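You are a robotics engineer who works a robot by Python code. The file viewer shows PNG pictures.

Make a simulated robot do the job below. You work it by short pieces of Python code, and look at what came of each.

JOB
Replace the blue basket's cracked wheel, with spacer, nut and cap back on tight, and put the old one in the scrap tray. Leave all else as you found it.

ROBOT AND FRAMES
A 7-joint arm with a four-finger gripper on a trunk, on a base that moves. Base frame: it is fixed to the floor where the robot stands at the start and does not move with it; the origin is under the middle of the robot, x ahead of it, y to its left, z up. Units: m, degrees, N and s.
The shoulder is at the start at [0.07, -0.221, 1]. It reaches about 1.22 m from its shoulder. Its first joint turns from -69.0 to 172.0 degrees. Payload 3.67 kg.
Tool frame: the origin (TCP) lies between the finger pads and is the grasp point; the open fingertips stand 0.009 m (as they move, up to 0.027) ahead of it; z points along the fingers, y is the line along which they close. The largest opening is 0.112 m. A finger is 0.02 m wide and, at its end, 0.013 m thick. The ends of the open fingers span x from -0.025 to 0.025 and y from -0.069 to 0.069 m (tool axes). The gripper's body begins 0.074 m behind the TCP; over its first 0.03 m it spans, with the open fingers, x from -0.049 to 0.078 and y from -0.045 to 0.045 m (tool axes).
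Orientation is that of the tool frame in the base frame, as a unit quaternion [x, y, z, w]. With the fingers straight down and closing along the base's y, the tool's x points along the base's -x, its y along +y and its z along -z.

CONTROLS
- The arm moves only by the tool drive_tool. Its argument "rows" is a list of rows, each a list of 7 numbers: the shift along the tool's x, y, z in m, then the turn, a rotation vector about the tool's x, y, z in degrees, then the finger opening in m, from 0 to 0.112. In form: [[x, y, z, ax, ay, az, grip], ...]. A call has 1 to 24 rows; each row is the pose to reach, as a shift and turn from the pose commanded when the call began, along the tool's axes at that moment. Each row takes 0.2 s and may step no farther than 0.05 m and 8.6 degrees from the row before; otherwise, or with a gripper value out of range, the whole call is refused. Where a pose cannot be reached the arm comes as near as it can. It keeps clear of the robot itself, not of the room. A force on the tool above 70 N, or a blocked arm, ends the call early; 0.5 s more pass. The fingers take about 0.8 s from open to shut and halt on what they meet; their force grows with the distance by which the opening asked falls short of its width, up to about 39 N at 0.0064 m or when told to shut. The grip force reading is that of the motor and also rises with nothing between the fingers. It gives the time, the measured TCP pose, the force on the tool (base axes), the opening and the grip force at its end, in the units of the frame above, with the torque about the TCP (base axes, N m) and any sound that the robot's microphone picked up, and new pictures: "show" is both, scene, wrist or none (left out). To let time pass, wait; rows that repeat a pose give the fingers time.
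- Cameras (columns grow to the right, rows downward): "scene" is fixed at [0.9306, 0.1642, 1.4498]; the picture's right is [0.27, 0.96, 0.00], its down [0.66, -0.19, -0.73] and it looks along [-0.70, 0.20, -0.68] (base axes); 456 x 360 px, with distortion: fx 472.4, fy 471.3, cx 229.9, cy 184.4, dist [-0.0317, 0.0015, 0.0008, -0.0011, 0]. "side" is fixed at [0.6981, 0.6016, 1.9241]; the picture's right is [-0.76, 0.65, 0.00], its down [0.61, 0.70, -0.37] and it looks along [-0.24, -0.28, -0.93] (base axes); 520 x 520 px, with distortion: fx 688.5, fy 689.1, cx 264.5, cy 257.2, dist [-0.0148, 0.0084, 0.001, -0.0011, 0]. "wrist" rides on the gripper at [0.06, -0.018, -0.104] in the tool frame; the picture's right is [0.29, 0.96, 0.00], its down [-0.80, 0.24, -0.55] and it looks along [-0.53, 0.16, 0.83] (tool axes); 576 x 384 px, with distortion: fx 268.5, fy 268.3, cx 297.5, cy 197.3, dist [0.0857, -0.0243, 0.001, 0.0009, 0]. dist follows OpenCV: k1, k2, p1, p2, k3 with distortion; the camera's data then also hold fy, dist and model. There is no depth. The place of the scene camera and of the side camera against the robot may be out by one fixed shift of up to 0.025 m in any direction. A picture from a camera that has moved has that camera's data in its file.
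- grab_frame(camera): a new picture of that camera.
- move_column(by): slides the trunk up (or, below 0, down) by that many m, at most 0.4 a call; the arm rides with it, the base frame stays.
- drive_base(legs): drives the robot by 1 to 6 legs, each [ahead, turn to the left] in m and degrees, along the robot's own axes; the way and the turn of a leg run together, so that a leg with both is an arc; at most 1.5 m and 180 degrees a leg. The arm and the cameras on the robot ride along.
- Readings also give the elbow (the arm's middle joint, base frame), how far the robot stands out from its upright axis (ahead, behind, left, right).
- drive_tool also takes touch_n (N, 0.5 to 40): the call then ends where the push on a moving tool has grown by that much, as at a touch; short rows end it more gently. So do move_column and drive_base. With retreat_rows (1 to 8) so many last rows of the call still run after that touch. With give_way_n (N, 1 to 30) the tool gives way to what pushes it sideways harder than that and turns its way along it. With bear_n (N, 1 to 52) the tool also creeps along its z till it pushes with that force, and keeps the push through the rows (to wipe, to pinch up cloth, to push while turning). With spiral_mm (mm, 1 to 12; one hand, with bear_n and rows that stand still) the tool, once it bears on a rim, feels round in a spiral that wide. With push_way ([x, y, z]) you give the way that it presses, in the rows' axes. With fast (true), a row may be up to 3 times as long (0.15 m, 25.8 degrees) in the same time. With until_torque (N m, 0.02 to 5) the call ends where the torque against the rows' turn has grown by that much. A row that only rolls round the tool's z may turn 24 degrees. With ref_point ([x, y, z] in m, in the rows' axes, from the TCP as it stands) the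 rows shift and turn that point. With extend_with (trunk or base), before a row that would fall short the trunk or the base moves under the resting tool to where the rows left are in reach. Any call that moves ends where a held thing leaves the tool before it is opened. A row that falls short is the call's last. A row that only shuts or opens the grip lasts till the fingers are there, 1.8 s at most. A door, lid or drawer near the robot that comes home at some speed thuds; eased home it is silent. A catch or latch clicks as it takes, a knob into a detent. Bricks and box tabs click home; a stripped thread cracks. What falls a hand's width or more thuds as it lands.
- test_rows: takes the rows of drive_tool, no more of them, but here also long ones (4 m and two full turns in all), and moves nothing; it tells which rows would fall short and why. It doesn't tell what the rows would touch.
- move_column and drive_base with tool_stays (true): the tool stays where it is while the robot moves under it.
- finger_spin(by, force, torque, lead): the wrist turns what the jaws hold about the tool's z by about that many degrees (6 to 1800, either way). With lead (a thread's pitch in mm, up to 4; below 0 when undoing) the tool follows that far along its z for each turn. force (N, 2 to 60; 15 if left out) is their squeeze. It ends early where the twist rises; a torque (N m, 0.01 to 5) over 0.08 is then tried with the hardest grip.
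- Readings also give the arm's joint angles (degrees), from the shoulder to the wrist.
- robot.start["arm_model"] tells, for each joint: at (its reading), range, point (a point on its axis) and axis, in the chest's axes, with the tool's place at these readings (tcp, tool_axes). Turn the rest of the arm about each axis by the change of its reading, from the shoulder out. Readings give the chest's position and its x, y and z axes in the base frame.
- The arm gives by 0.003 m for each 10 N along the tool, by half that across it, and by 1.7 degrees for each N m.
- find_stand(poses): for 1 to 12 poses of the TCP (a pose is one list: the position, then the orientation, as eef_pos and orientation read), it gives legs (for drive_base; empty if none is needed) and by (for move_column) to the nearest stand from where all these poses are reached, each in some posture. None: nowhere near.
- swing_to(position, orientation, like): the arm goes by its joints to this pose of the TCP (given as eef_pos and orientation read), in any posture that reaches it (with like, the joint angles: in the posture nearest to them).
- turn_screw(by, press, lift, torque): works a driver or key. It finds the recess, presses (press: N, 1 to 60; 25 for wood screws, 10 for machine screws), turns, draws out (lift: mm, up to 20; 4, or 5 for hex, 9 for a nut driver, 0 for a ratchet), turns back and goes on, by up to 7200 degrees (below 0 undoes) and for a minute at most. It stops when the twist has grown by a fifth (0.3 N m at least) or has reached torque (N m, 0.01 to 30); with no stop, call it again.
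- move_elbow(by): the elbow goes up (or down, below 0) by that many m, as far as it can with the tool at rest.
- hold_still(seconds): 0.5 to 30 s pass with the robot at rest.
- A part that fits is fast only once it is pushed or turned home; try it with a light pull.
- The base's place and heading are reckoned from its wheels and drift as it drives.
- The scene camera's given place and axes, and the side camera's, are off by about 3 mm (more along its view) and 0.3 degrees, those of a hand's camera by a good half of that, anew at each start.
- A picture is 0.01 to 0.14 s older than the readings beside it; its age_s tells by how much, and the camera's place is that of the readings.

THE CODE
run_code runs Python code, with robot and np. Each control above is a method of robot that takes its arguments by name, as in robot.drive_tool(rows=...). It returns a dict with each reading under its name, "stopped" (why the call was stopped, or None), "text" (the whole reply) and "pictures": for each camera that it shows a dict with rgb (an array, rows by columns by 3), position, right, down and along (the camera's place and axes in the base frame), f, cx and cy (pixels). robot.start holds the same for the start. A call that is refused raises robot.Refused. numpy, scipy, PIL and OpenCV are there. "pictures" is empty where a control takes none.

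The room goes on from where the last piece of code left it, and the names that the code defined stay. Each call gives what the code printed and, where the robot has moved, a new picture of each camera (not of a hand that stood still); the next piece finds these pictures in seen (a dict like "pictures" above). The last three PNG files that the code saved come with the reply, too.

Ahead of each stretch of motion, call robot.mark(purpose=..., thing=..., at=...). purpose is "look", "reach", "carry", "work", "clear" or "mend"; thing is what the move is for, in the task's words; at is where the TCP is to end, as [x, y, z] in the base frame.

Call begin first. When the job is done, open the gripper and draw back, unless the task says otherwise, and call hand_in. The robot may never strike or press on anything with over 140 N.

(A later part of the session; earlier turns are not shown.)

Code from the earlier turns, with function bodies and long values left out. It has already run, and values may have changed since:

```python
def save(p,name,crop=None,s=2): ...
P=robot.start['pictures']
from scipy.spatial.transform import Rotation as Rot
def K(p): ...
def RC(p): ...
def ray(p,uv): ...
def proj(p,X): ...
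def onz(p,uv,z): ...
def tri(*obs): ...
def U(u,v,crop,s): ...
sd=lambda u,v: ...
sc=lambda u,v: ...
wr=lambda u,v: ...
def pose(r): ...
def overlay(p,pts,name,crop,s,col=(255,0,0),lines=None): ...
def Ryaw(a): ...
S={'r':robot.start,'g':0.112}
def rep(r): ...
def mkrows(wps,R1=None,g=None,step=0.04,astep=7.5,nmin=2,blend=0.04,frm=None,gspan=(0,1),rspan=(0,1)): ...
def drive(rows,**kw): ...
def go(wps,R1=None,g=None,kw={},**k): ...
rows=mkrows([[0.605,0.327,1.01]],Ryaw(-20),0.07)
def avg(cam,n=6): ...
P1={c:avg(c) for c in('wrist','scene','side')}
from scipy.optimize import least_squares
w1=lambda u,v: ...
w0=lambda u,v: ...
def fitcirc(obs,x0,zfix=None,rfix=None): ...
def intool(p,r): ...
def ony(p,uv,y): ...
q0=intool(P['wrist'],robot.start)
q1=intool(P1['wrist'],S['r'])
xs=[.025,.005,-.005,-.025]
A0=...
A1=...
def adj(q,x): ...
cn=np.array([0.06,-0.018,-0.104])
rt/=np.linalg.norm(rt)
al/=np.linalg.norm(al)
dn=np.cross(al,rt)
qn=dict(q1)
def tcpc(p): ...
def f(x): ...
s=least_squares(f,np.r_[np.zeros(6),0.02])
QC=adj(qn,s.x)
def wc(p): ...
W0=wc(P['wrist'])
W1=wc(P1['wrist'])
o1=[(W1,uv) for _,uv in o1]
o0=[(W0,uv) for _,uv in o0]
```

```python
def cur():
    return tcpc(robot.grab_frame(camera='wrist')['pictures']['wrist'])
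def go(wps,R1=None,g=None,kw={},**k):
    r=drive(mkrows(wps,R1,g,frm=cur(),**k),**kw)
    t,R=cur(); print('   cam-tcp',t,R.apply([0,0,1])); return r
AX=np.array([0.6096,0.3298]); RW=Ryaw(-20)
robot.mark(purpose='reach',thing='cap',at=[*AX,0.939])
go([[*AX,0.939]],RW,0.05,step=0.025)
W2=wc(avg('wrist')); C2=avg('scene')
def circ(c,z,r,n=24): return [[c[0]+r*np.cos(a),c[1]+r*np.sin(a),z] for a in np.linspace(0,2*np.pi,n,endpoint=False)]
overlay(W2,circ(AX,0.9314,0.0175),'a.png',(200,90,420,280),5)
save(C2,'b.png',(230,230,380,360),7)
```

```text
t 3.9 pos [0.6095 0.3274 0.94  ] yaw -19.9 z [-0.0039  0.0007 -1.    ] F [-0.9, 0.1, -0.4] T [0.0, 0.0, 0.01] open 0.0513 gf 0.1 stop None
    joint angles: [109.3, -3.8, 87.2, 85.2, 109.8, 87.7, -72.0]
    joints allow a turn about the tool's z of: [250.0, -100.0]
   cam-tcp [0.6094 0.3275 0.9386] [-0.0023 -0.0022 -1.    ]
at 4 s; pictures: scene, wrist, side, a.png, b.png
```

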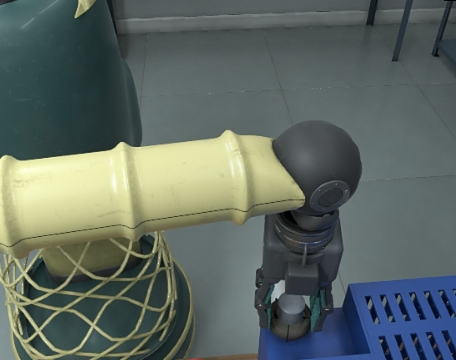

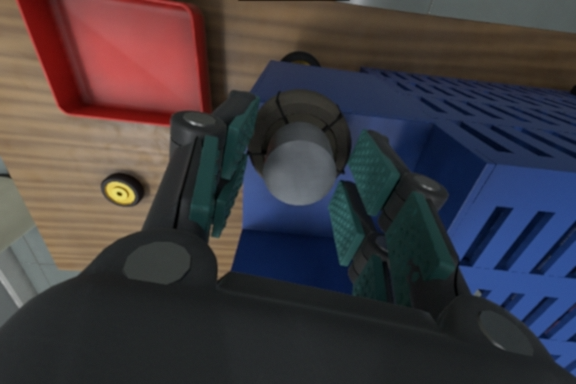

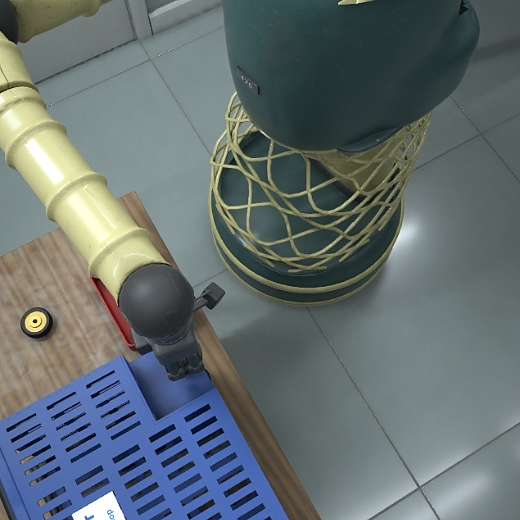

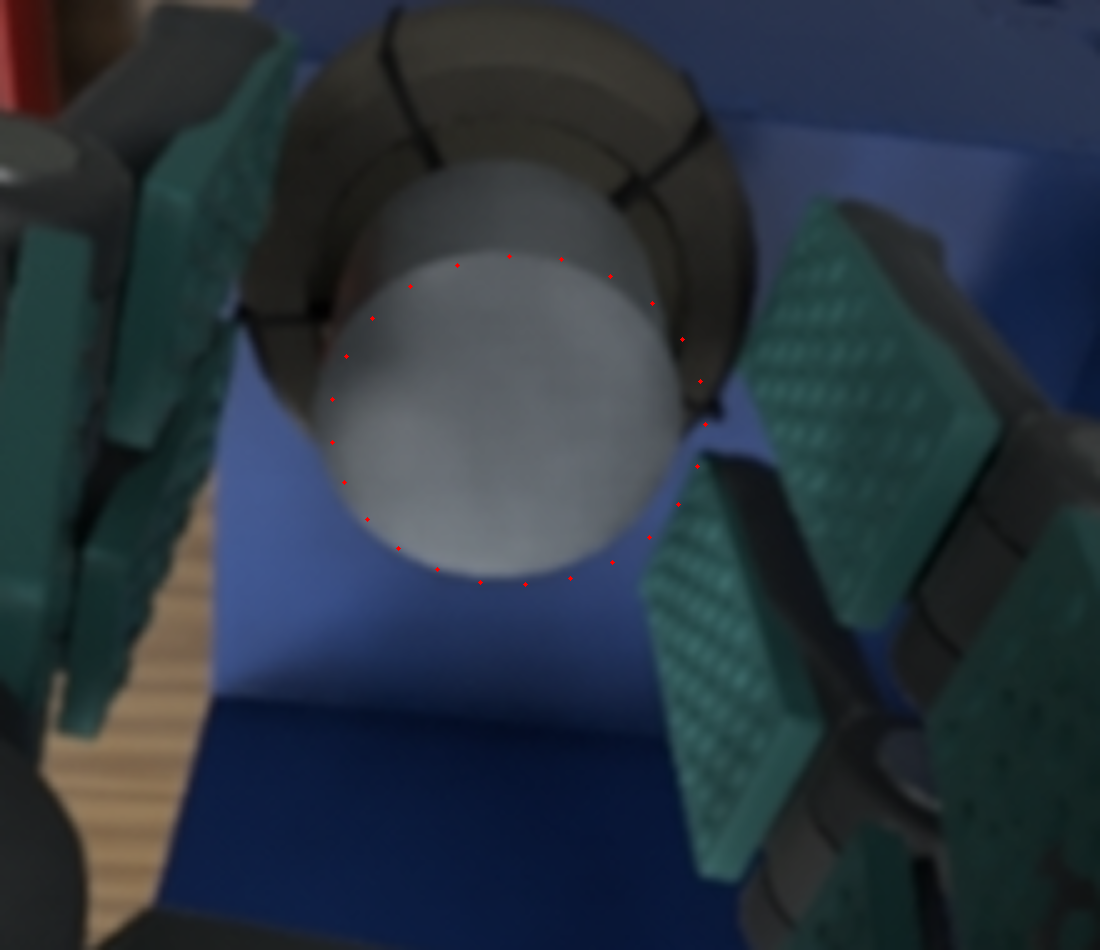

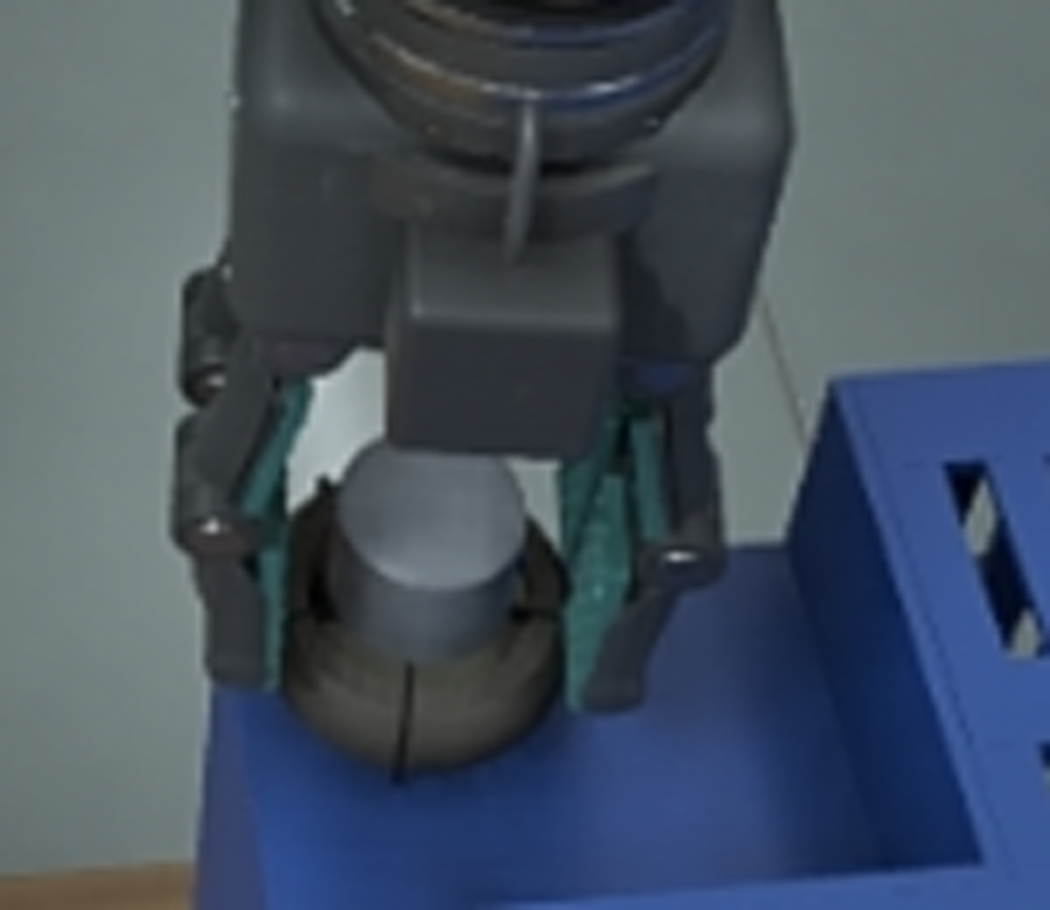

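```python
def comp(ps,row): t,R=ps; return t+R.apply(row[:3]), R*Rot.from_rotvec(row[3:6],degrees=True)
def fuse(m):
    t,R=S['cmd']; S['n']=min(S['n']+1,10); k=1/S['n']
    S['cmd']=(t+k*(m[0]-t), R*Rot.from_rotvec(k*(R.inv()*m[1]).as_rotvec()))
S['cmd']=pose(robot.start);S['n']=1;fuse(W0['tcp'])
S['cmd']=comp(S['cmd'],rows[-1]);fuse(W1['tcp']);fuse((np.array([0.6056,0.3268,1.0082]),S['cmd'][1]))
S['cmd']=comp(S['cmd'],mkrows([[*AX,0.939]],RW,0.05,frm=W1['tcp'])[-1]);fuse(W2['tcp']);fuse(pose(S['r']))
print(S['cmd'][0],S['cmd'][1].apply([0,0,1]))
def drive(rows,free=True,**kw):
    r=robot.drive_tool(rows=rows,**kw); S['g']=rows[-1][6]; rep(r); c=cur()
    if r['stopped'] or any(k in kw for k in('bear_n','give_way_n')):
        S['cmd']=pose(r);S['n']=1;fuse(c)
    else:
        S['cmd']=comp(S['cmd'],rows[-1])
        if free: fuse(pose(r));fuse(c)
    print('   cam-tcp',c[0],'cmd',S['cmd'][0],S['cmd'][1].apply([0,0,1])); return r
def go(wps,R1=None,g=None,kw={},free=True,**k):
    return drive(mkrows(wps,R1,g,frm=S['cmd'],**k),free=free,**kw)
def wt(n=6):
    "wrist picture, calibrated, in tool frame"
    p=dict(QC); p['rgb']=avg('wrist',n)['rgb']; p['cmd']=S['cmd']; return p
def wb(p):
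    t,R=p['cmd']; o=dict(p); o['position']=t+R.apply(QC['position'])
    for k in('right','down','along'): o[k]=R.apply(QC[k])
    return o
T2=dict(QC);T2['rgb']=W2['rgb'];T2['cmd']=S['cmd']
o2=[U(*q,(200,90),5) for q in[(500,250),(315,415),(682,415),(500,577),(370,295),(630,295),(372,535),(625,537)]]
print(fitcirc([(T2,u) for u in o2],[0,0,.007,.017],rfix=0.0174))
print(fitcirc([(wb(T2),u) for u in o2],[.61,.33,.93,.017],rfix=0.0174))
robot.mark(purpose='work',thing='cap',at=[*S['cmd'][0][:2],0.96])
drive([[0,0,0,0,0,0,0.0]],free=False)
T3=wt(); save(T3,'a.png',(200,90,420,280),5)
```

```text
[0.609  0.3284 0.9393] [-0.0006 -0.0013 -1.    ]
(array([0.0005, 0.0005, 0.0076, 0.017 ]), array([ 0.  , -0.17, -0.3 , -0.1 ,  0.1 ,  0.13,  0.09,  0.24]))
(array([0.6087, 0.3291, 0.9317, 0.017 ]), array([-0.  , -0.17, -0.3 , -0.1 ,  0.09,  0.13,  0.1 ,  0.24]))
t 4.9 pos [0.6074 0.3278 0.9404] yaw -19.9 z [ 0.0056 -0.003  -1.    ] F [-0.8, 0.5, 2.1] T [0.03, 0.05, 0.0] open 0.0318 gf 38.7 stop None
    mean force: [-0.2, 0.05, 0.65]
    joint angles: [109.5, -3.8, 87.1, 85.3, 109.5, 87.7, -71.8]
    joints allow a turn about the tool's z of: [250.0, -100.0]
    heard: pop
   cam-tcp [0.6072 0.3278 0.9387] cmd [0.609  0.3284 0.9393] [-0.0006 -0.0013 -1.    ]
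at 5 s; pictures: scene, wrist, side, a.png
```

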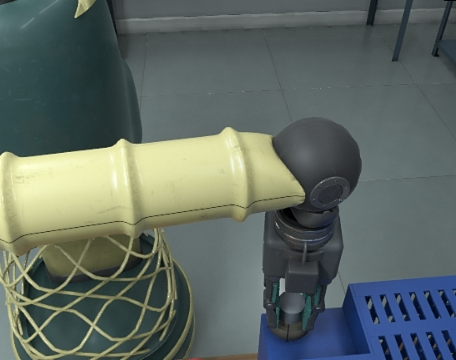

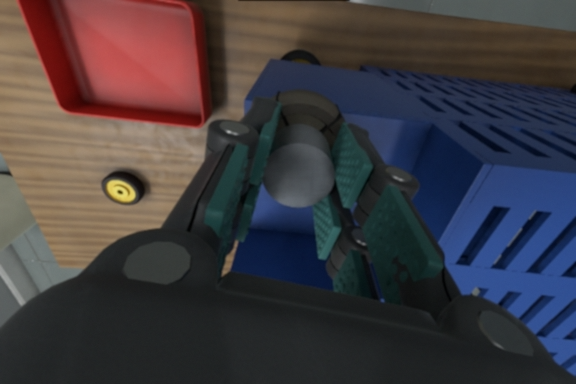

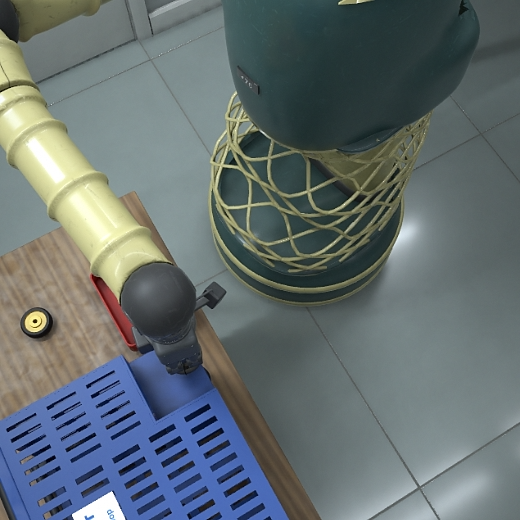

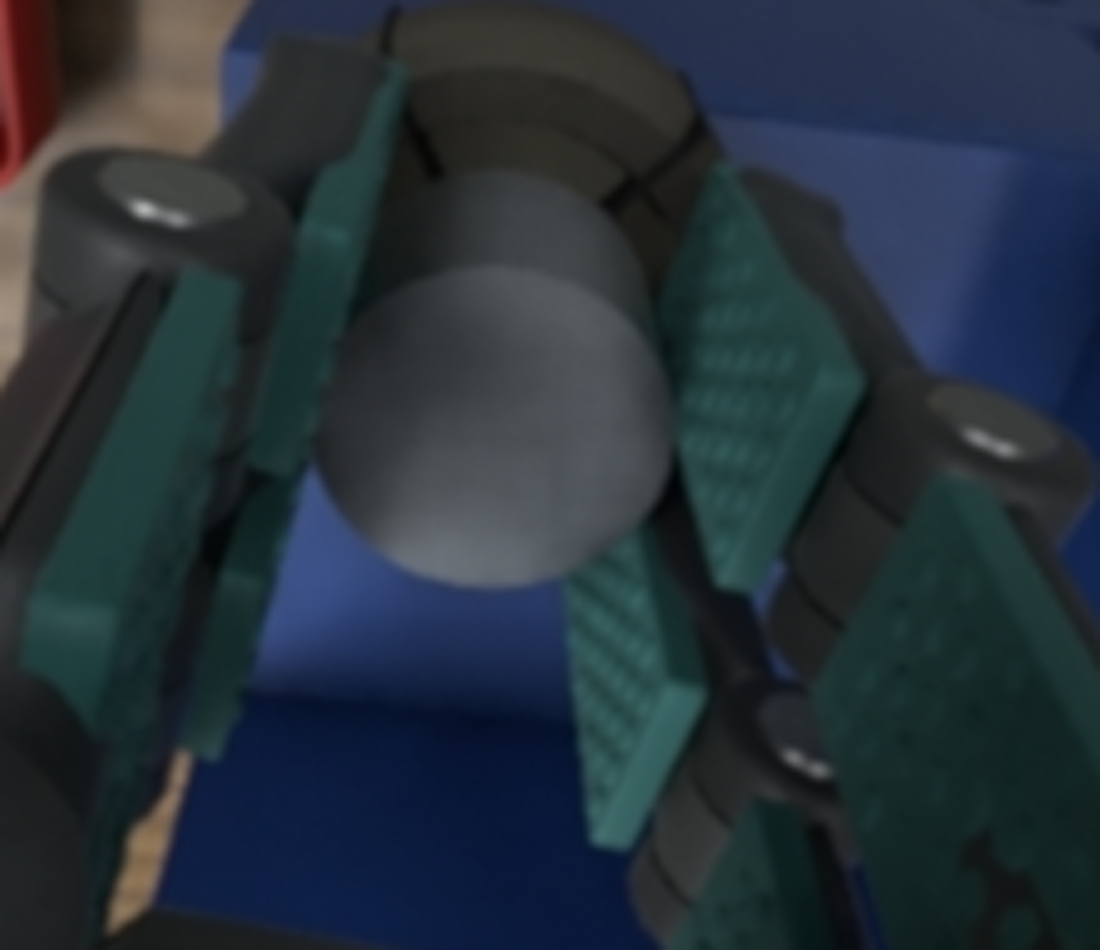

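```python
o3=[U(*q,(200,90),5) for q in[(497,265),(316,428),(676,425),(490,589),(365,312),(620,305),(370,547),(620,543)]]
print(fitcirc([(T3,u) for u in o3],[0,0,.007,.017],rfix=0.0174),fitcirc([(T3,u) for u in o3],[0,0,.007,.017],zfix=0.0076))
CAP_POSE=S['cmd']
t=S['cmd'][0]
robot.mark(purpose='carry',thing='cap',at=[t[0],t[1],0.99])
go([[t[0],t[1],0.99]],RW,0.0,step=0.008,kw=dict(touch_n=12))
T4=wt();C4=avg('scene'); save(T4,'a.png',(220,50,400,230),6); save(C4,'b.png',(240,250,350,360),9)
```

```text
(array([-0.0012,  0.0007,  0.0083,  0.017 ]), array([ 0.07, -0.43, -0.27,  0.2 ,  0.09,  0.23,  0.21, -0.12])) (array([-0.0009,  0.0005,  0.007 ,  0.0173]), array([ 0.07, -0.42, -0.27,  0.2 ,  0.09,  0.24,  0.21, -0.12]))
t 7.6 pos [0.6075 0.3278 0.9908] yaw -19.9 z [ 0.0056 -0.003  -1.    ] F [-0.6, 0.1, -0.2] T [-0.02, -0.01, 0.0] open 0.0318 gf 38.9 stop None
    joint angles: [112.1, -3.9, 89.4, 83.1, 111.9, 90.7, -72.9]
    joints allow a turn about the tool's z of: [240.0, -100.0]
   cam-tcp [0.6077 0.329  0.9881] cmd [0.6087 0.3284 0.9899] [ 0.0012 -0.0006 -1.    ]
at 8 s; pictures: scene, wrist, side, a.png, b.png
```

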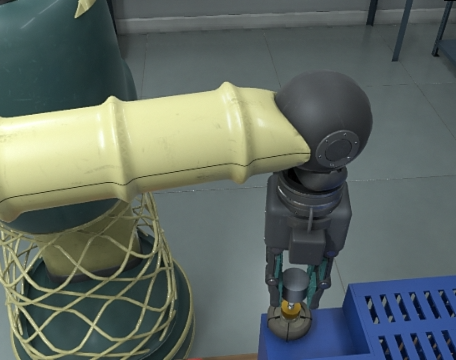

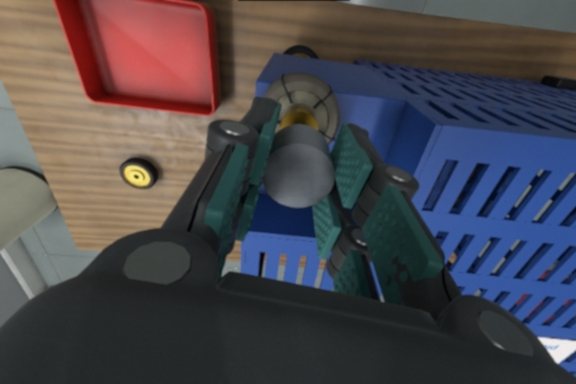

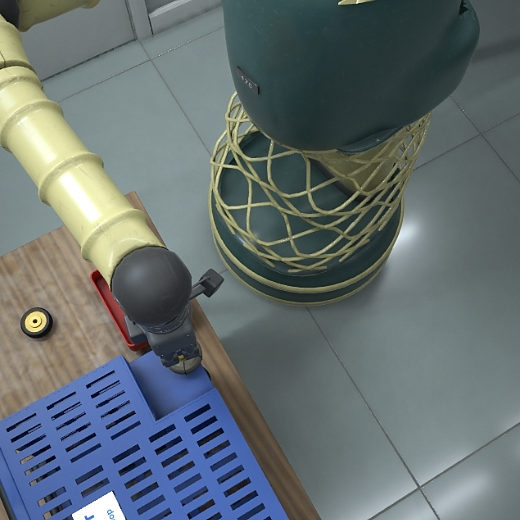

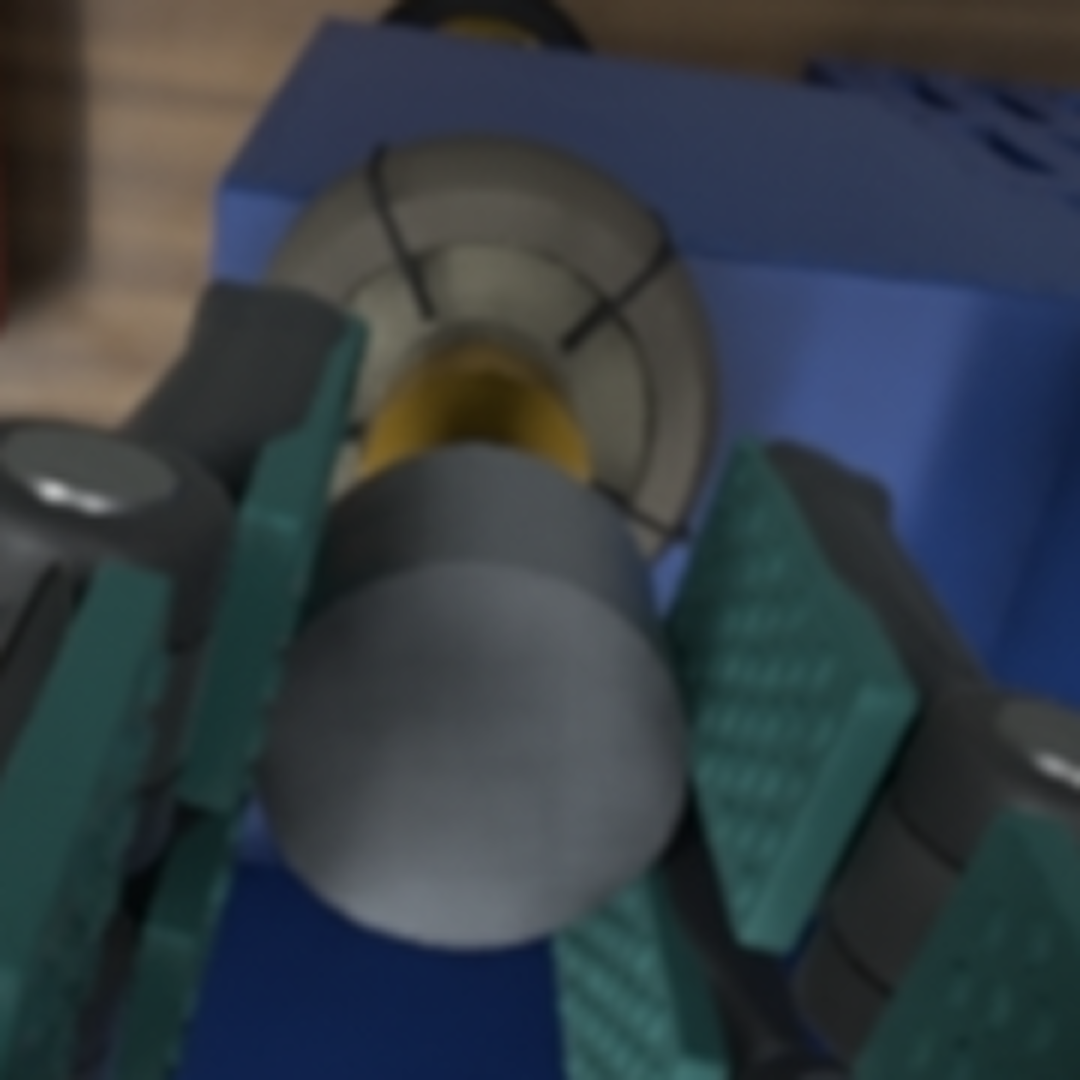

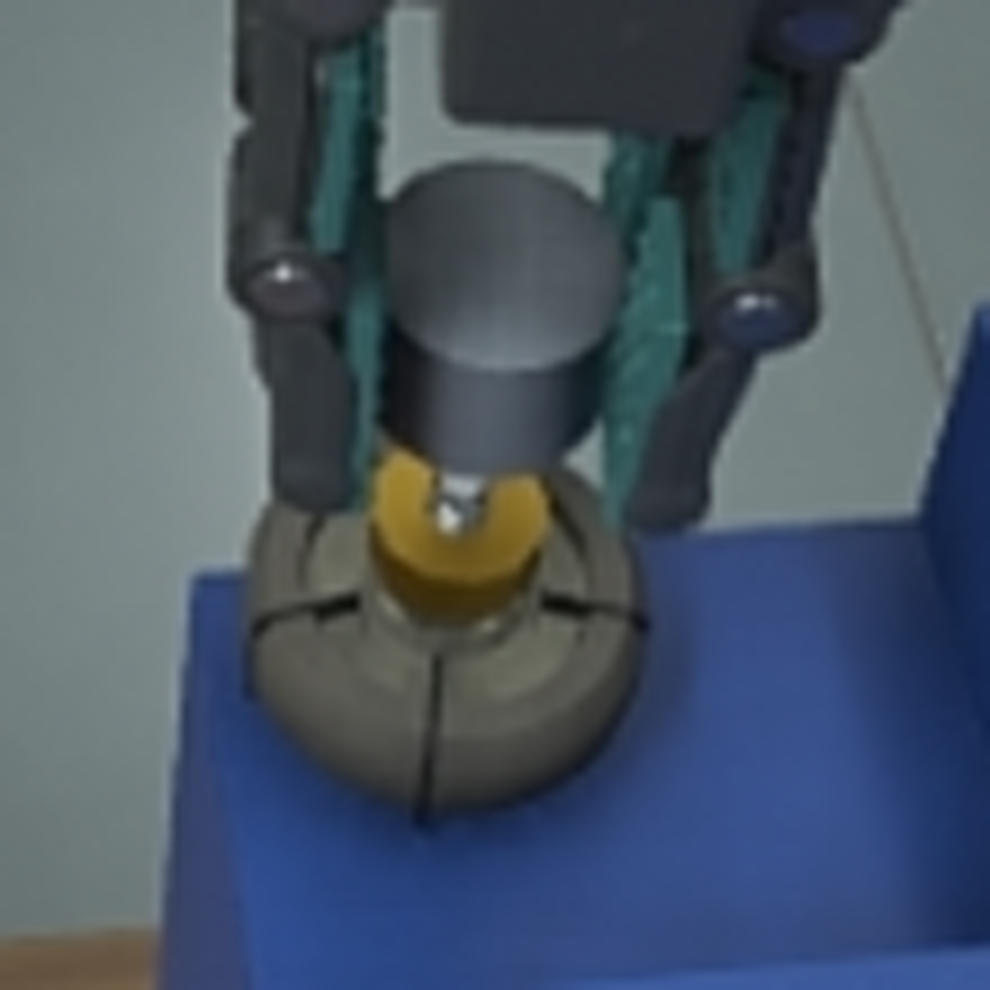

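```python
save(T4,'a.png',(20,0,280,270),4); save(T2,'b.png',(0,0,260,280),4)
```

```text
at 8 s; pictures: a.png, b.png
```

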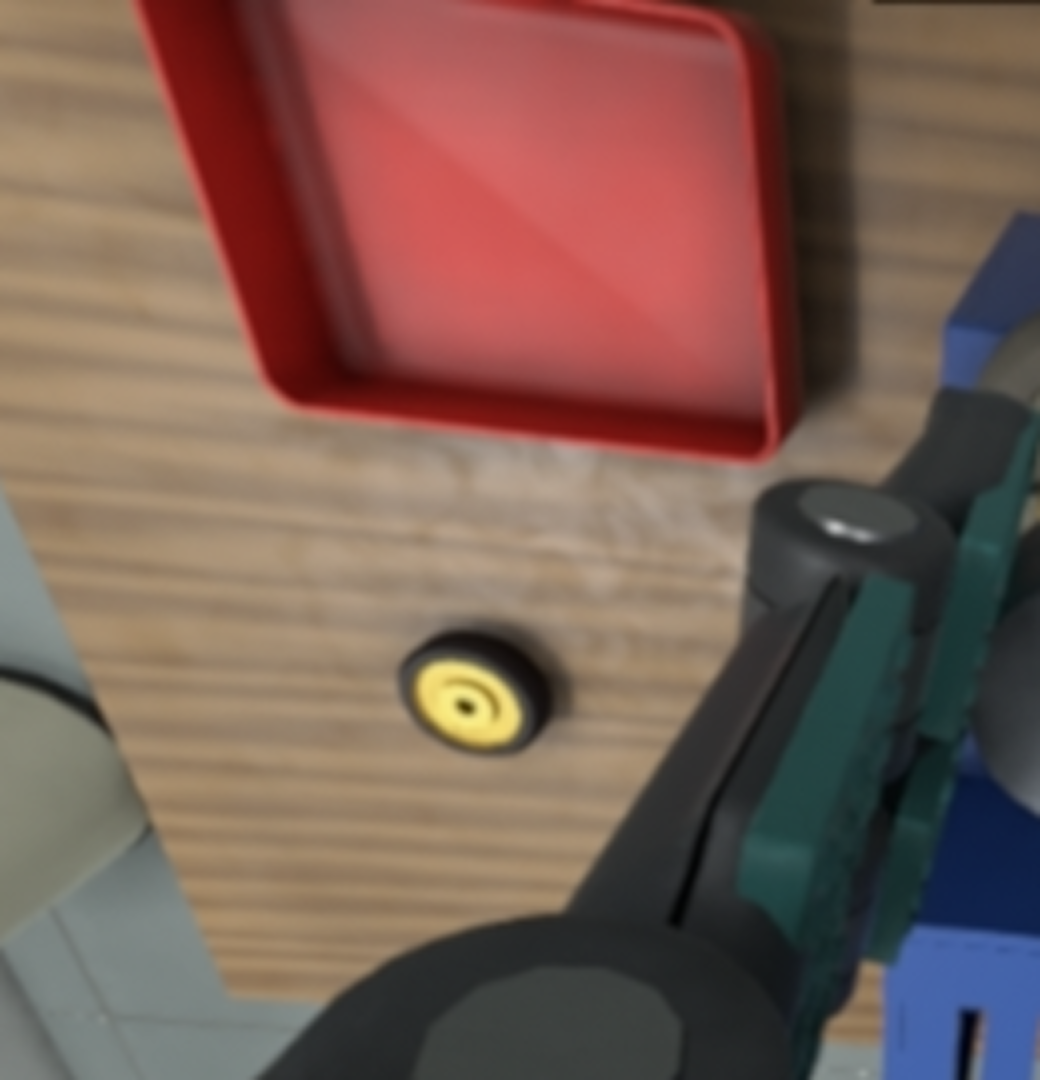

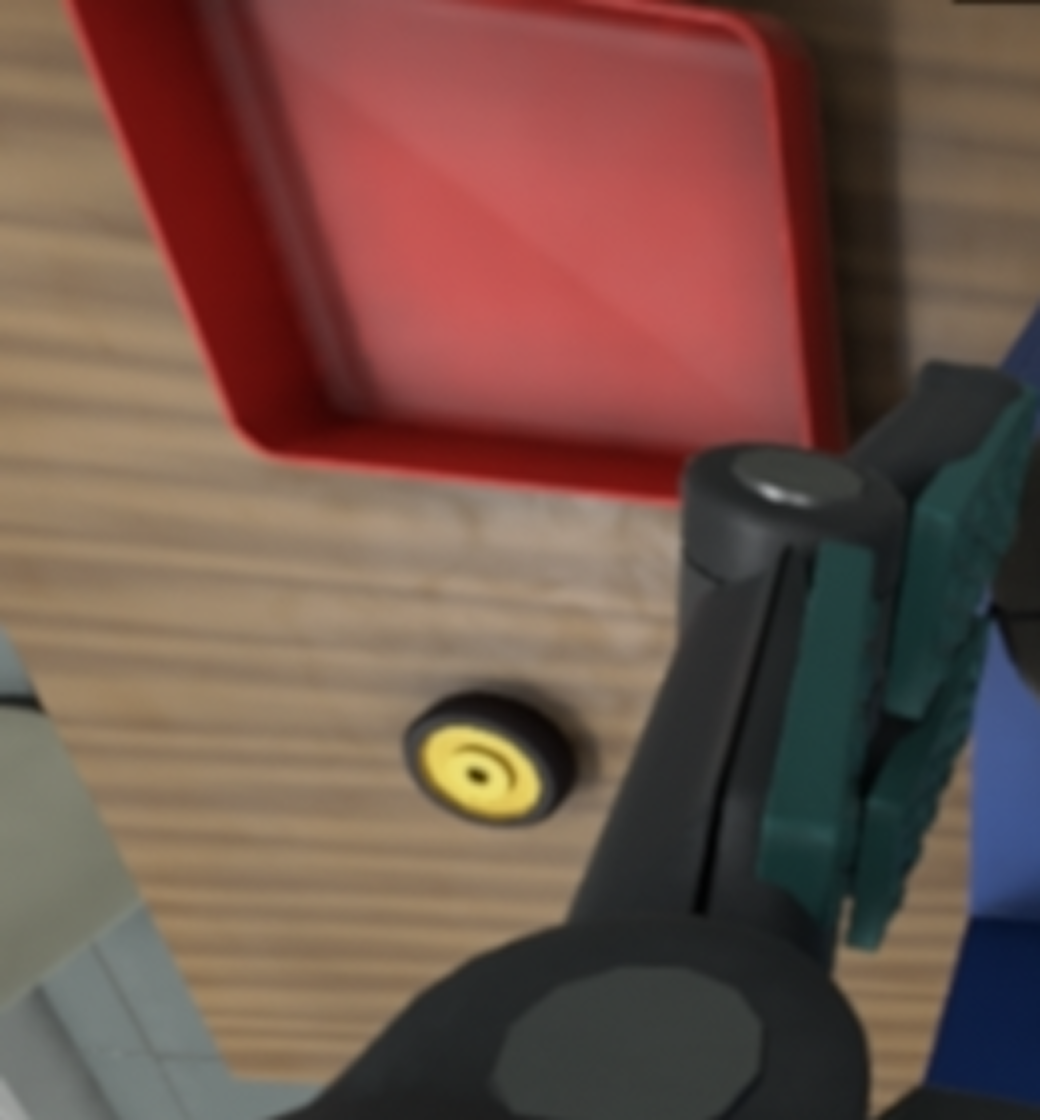

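```python
def shifted(p,d): o=dict(p); o['position']=p['position']+np.array(d); return o
# side camera shift from known points
kn=[((0.6087,0.3291,0.9316),sd(541,507)[1]),((0.6053,0.4093,0.9357),sd(648,624)[1]),((0.5855,0.300,0.8804),sd(552,461)[1])]
s=least_squares(lambda d:np.r_[np.concatenate([proj(shifted(P['side'],d),X)[0]-uv for X,uv in kn]),(d-[-.02,-.001,.001])/.004],np.zeros(3)); DS=s.x; print(DS,s.fun)
kn=[((0.6087,0.3291,0.9316),sc(431,299)[1]),((0.6053,0.4093,0.9357),sc(832,170)[1]),((0.5855,0.300,0.8804),sc(220,378)[1])]
s=least_squares(lambda d:np.r_[np.concatenate([proj(shifted(P['scene'],d),X)[0]-uv for X,uv in kn]),(d-[-.02,-.001,.001])/.004],np.zeros(3)); DC=s.x; print(DC,s.fun)
SD=shifted(P['side'],DS)
a=lambda u,v:(wb(T4),U(u,v,(20,0),4)); b=lambda u,v:(wb(T2),U(u,v,(0,0),4)); sd2=lambda u,v:(SD,sd(u,v)[1])
print('new wheel',tri(a(465,707),b(477,775),sd2(105,424)))
print('tray',tri(a(278,398),b(250,445),sd2(273,282)),tri(a(770,455),sd2(393,500)),tri(a(732,25),b(755,25),sd2(567,398)))
print('table corner',tri(sd2(403,33),(W0,wr(43,32)[1])), onz(*a(228,997),0.62))
```

```text
[-0.018   0.0018  0.0002] [-0.1865 -0.0148  0.1439  0.0769  0.0687  0.2717  0.5036  0.6921 -0.2081]
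[-0.0214 -0.0008  0.0006] [-0.077  -0.1485 -0.5559 -0.2211  0.6448  0.3311 -0.3538  0.0485 -0.0936]
new wheel (array([0.7644, 0.0399, 0.6802]), [0.001, 0.0009, 0.0002])
tray (array([0.6313, 0.0422, 0.703 ]), [0.0008, 0.0011, 0.0012]) (array([0.6572, 0.2022, 0.6992]), [0.0007, 0.0007]) (array([0.536 , 0.219 , 0.6926]), [0.0006, 0.0005, 0.0002])
table corner (array([ 0.4547, -0.0717,  0.6532]), [0.0016, 0.0016]) [ 0.9767 -0.206   0.62  ]
at 8 s; pictures: none, as the robot has not moved
```

```python
CAPXY=[0.84,0.125]
robot.mark(purpose='carry',thing='cap',at=[*CAPXY,0.689])
rows=mkrows([[0.82,0.13,1.0],[*CAPXY,0.715]],RW,0.0,frm=S['cmd'],blend=0.14,step=0.045)
print(len(rows),robot.test_rows(rows=rows)['text'])
drive(rows)
T5=wt();C5=avg('scene',10);D5=avg('side',10); save(T5,'a.png',None,2); save(C5,'b.png',(255,280,330,355),13); save(D5,'c.png',(150,322,215,387),14)
```

```text
14 every row is in reach
t 11.0 pos [0.838  0.1236 0.7159] yaw -19.9 z [ 0.0016 -0.0023 -1.    ] F [0.0, 0.6, 0.6] T [-0.05, 0.0, -0.03] open 0.0318 gf 38.9 stop None
    joint angles: [93.4, 10.0, 77.2, 73.4, 96.8, 79.4, -97.6]
    joints allow a turn about the tool's z of: [270.0, -70.0]
   cam-tcp [0.8402 0.1248 0.7149] cmd [0.8398 0.1248 0.7151] [ 0.0004 -0.0003 -1.    ]
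at 11 s; pictures: scene, wrist, side, a.png, b.png, c.png
```

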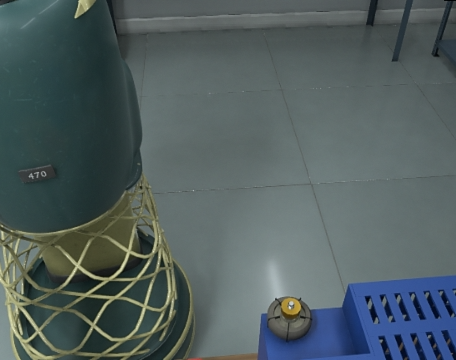

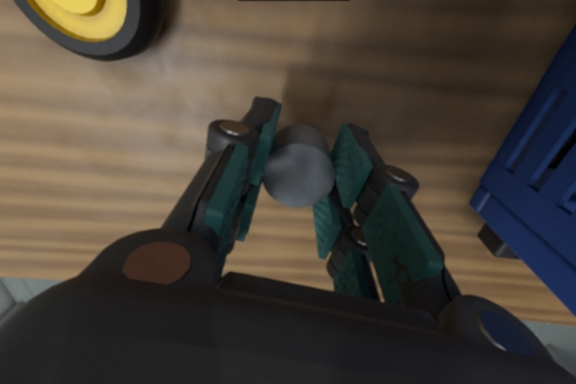

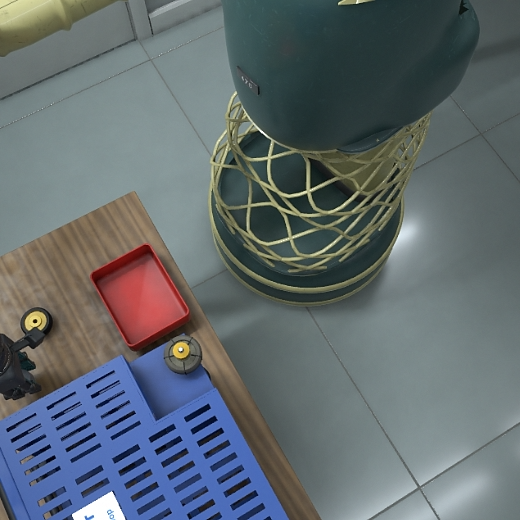

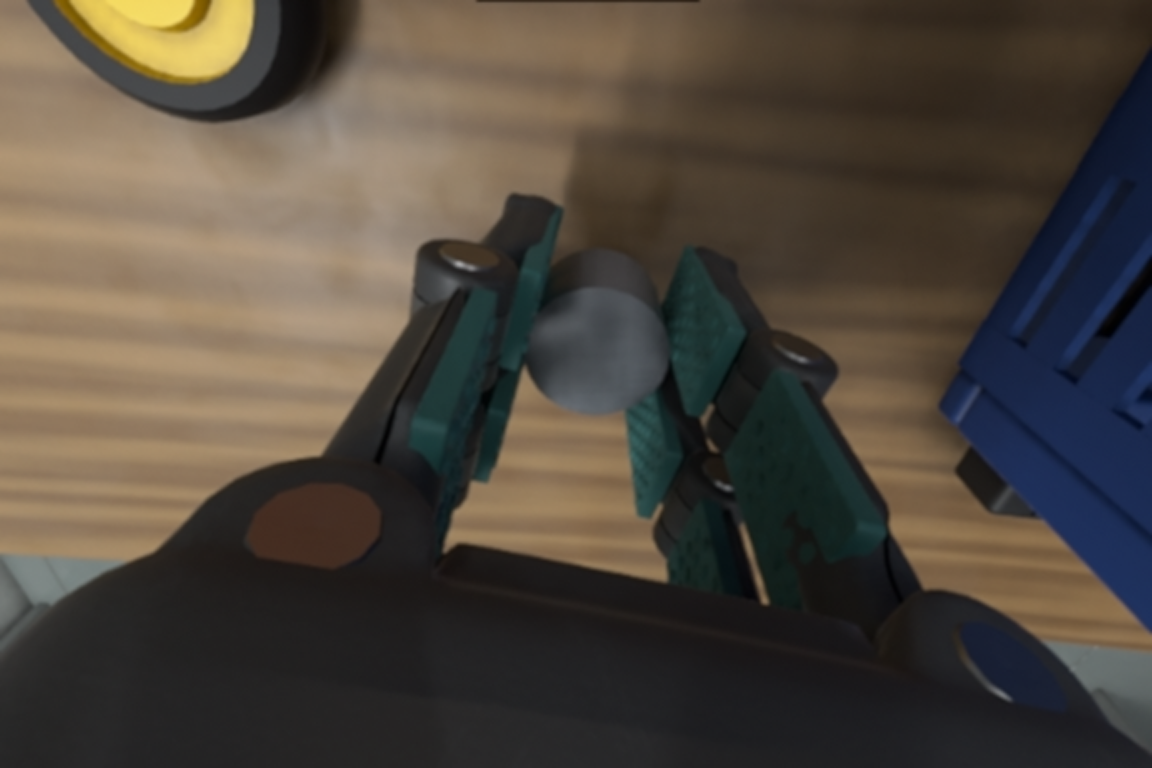

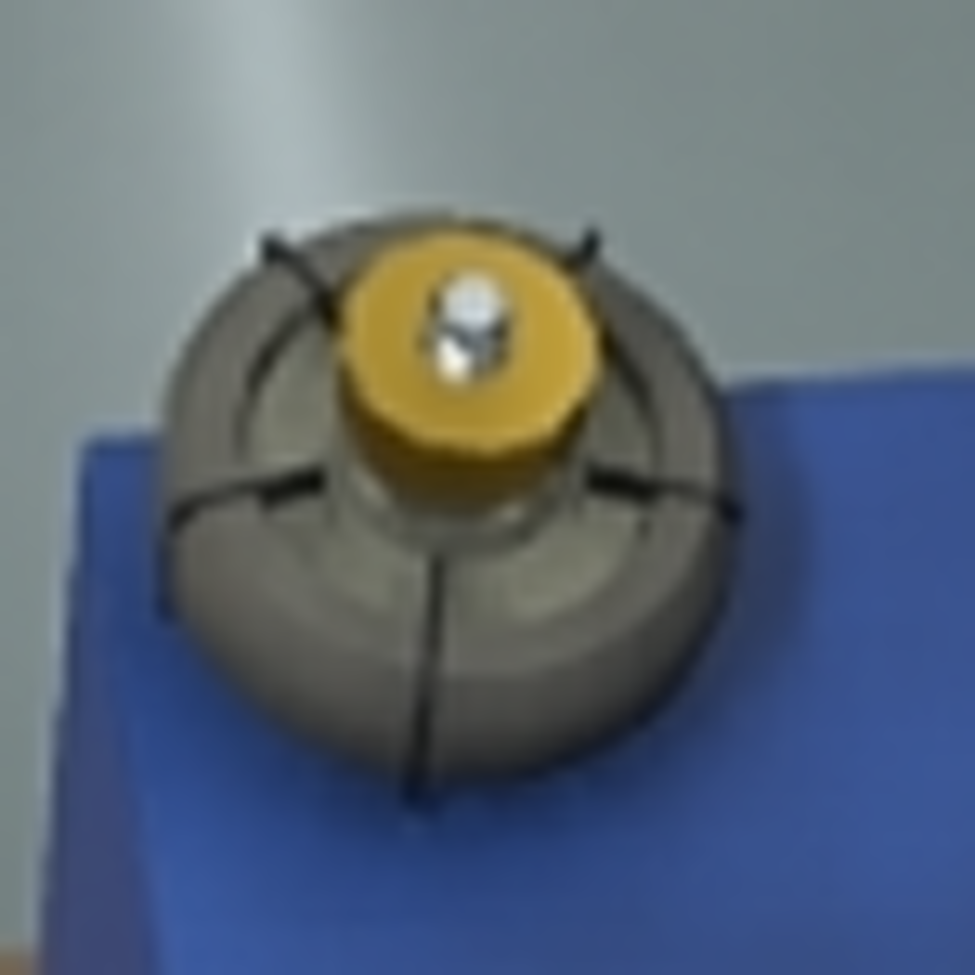

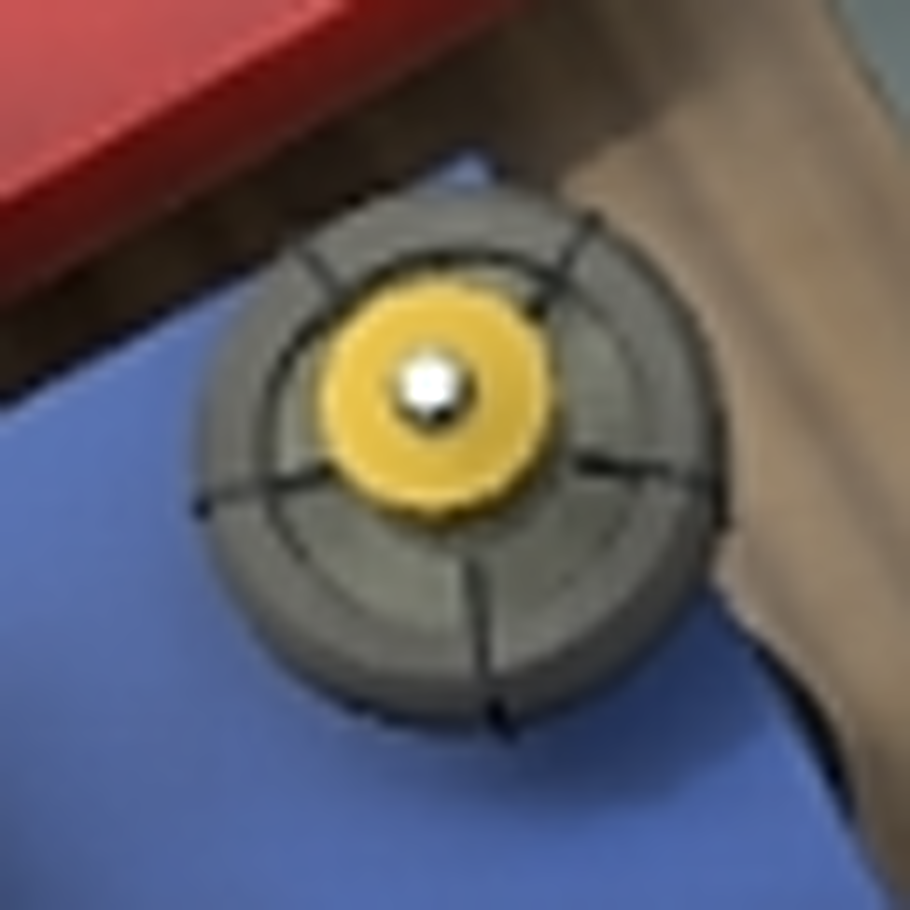

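```python
SC=shifted(C5,DC); SD5=shifted(D5,DS)
c=lambda u,v:(SC,U(u,v,(255,280),13)); d=lambda u,v:(SD5,U(u,v,(150,322),14))
print('axle tip',tri(c(472,298),d(427,380)),'nut top',tri(c(470,341),d(437,397)))
def down(dist,step,g,**kw):
    n=int(np.ceil(abs(dist)/step)); return drive([[0,0,dist*(i+1)/n,0,0,0,g] for i in range(n)],**kw)
print(S['cmd'][0]); pre=S['cmd']
r=down(0.036,0.003,0.0,touch_n=2.5)
```

```text
axle tip (array([0.6084, 0.329 , 0.9305]), [0.0, 0.0]) nut top (array([0.6084, 0.3293, 0.923 ]), [0.0003, 0.0003])
[0.8398 0.1248 0.7151]
t 13.6 pos [0.8403 0.1237 0.6887] yaw -19.9 z [ 0.0016 -0.0023 -1.    ] F [0.0, 0.3, 1.5] T [0.03, -0.02, 0.02] open 0.0318 gf 39.2 stop stopped in row 11: the force on the tool changed by as much as was asked; the commanded pose now lies on the row's line, as far along as the tool got
    joint angles: [92.0, 9.8, 76.2, 73.0, 95.8, 77.9, -97.6]
    joints allow a turn about the tool's z of: [270.0, -70.0]
    stopped in row 11: the force on the tool changed by as much as was asked; the commanded pose now lies on the row's line, as far along as the tool got
   cam-tcp [0.8408 0.1245 0.6885] cmd [0.8406 0.1241 0.6886] [ 0.0021 -0.0024 -1.    ]
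at 14 s; pictures: scene, wrist, side
```

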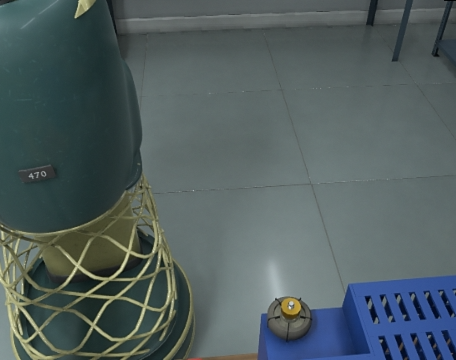

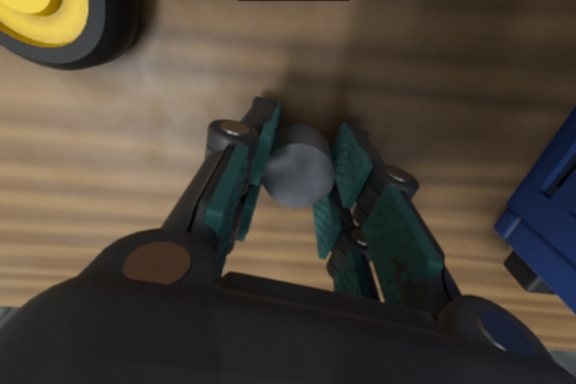

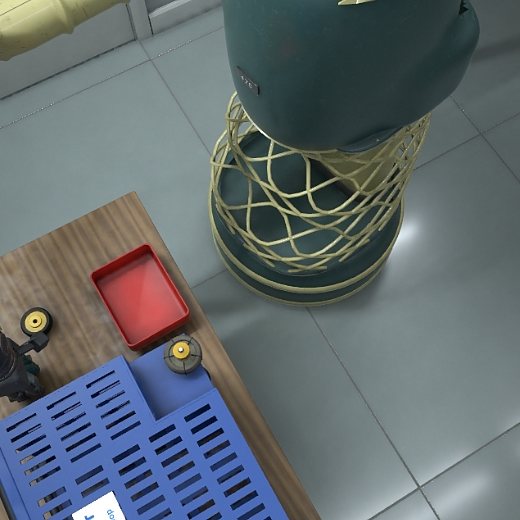

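```python
def online(pre,rows,m):
    pts=[np.zeros(6)]+[np.array(r[:6]) for r in rows]; best=None
    for a,b in zip(pts[:-1],pts[1:]):
        for s in np.linspace(0,1,41):
            c=comp(pre,a+(b-a)*s); e=np.linalg.norm(c[0]-m[0])+0.05*(c[1].inv()*m[1]).magnitude()
            if best is None or e<best[0]: best=(e,c)
    return best[1]
S['cmd']=online(pre,[[0,0,0.018,0,0,0,0],[0,0,0.027,0,0,0,0],[0,0,0.036,0,0,0,0]],S['cmd']); S['n']=8
CAP_SET=S['cmd']; print(CAP_SET[0])
def drive(rows,free=True,**kw):
    pre=S['cmd']
    r=robot.drive_tool(rows=rows,**kw); S['g']=rows[-1][6]; rep(r); c=cur()
    m=((pose(r)[0]+c[0])/2,c[1])
    if any(k in kw for k in('bear_n','give_way_n')):
        S['cmd']=m;S['n']=2
    elif r['stopped']:
        S['cmd']=online(pre,rows,m); S['n']=min(S['n'],6)
    else:
        S['cmd']=comp(S['cmd'],rows[-1])
        if free: fuse(pose(r));fuse(c)
    print('   cam-tcp',c[0],'cmd',S['cmd'][0],S['cmd'][1].apply([0,0,1])); return r
AX=np.array([0.6085,0.3291])
robot.mark(purpose='clear',thing='cap',at=[*CAP_SET[0][:2],0.74])
drive([[0,0,0,0,0,0,0.046]])
T6=wt(); save(T6,'c.png',(200,90,420,280),5)
robot.mark(purpose='reach',thing='nut',at=[*AX,0.97])
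go([[0.835,0.128,1.02],[*AX,1.02],[*AX,0.97]],RW,0.042,blend=0.12,step=0.045,gspan=(0.3,0.31))
T7=wt();C7=avg('scene'); save(T7,'a.png',(240,60,370,190),8); save(C7,'b.png',(240,250,350,360),9)
```

```text
[0.8398 0.1248 0.6885]
t 14.2 pos [0.8401 0.124  0.6883] yaw -19.9 z [ 0.0016 -0.0023 -1.    ] F [-0.1, 0.3, -1.2] T [-0.02, -0.01, 0.02] open 0.0461 gf 0.1 stop None
    mean force: [-0.06, -0.09, 0.14]
    joint angles: [92.0, 9.8, 76.2, 73.0, 95.8, 77.9, -97.6]
    joints allow a turn about the tool's z of: [270.0, -70.0]
   cam-tcp [0.8407 0.1249 0.6881] cmd [0.8399 0.1248 0.6885] [ 0.0007 -0.0008 -1.    ]
t 18.1 pos [0.6079 0.3291 0.9731] yaw -20.0 z [-0.002   0.0003 -1.    ] F [-0.6, -0.3, 0.5] T [0.0, -0.01, 0.02] open 0.0415 gf 0.0 stop None
    joint angles: [111.5, -3.9, 88.2, 83.7, 111.8, 89.2, -72.9]
    joints allow a turn about the tool's z of: [240.0, -100.0]
   cam-tcp [0.6097 0.3292 0.97  ] cmd [0.6086 0.3291 0.9703] [-0.0004 -0.0001 -1.    ]
at 18 s; pictures: scene, wrist, side, c.png, a.png, b.png
```

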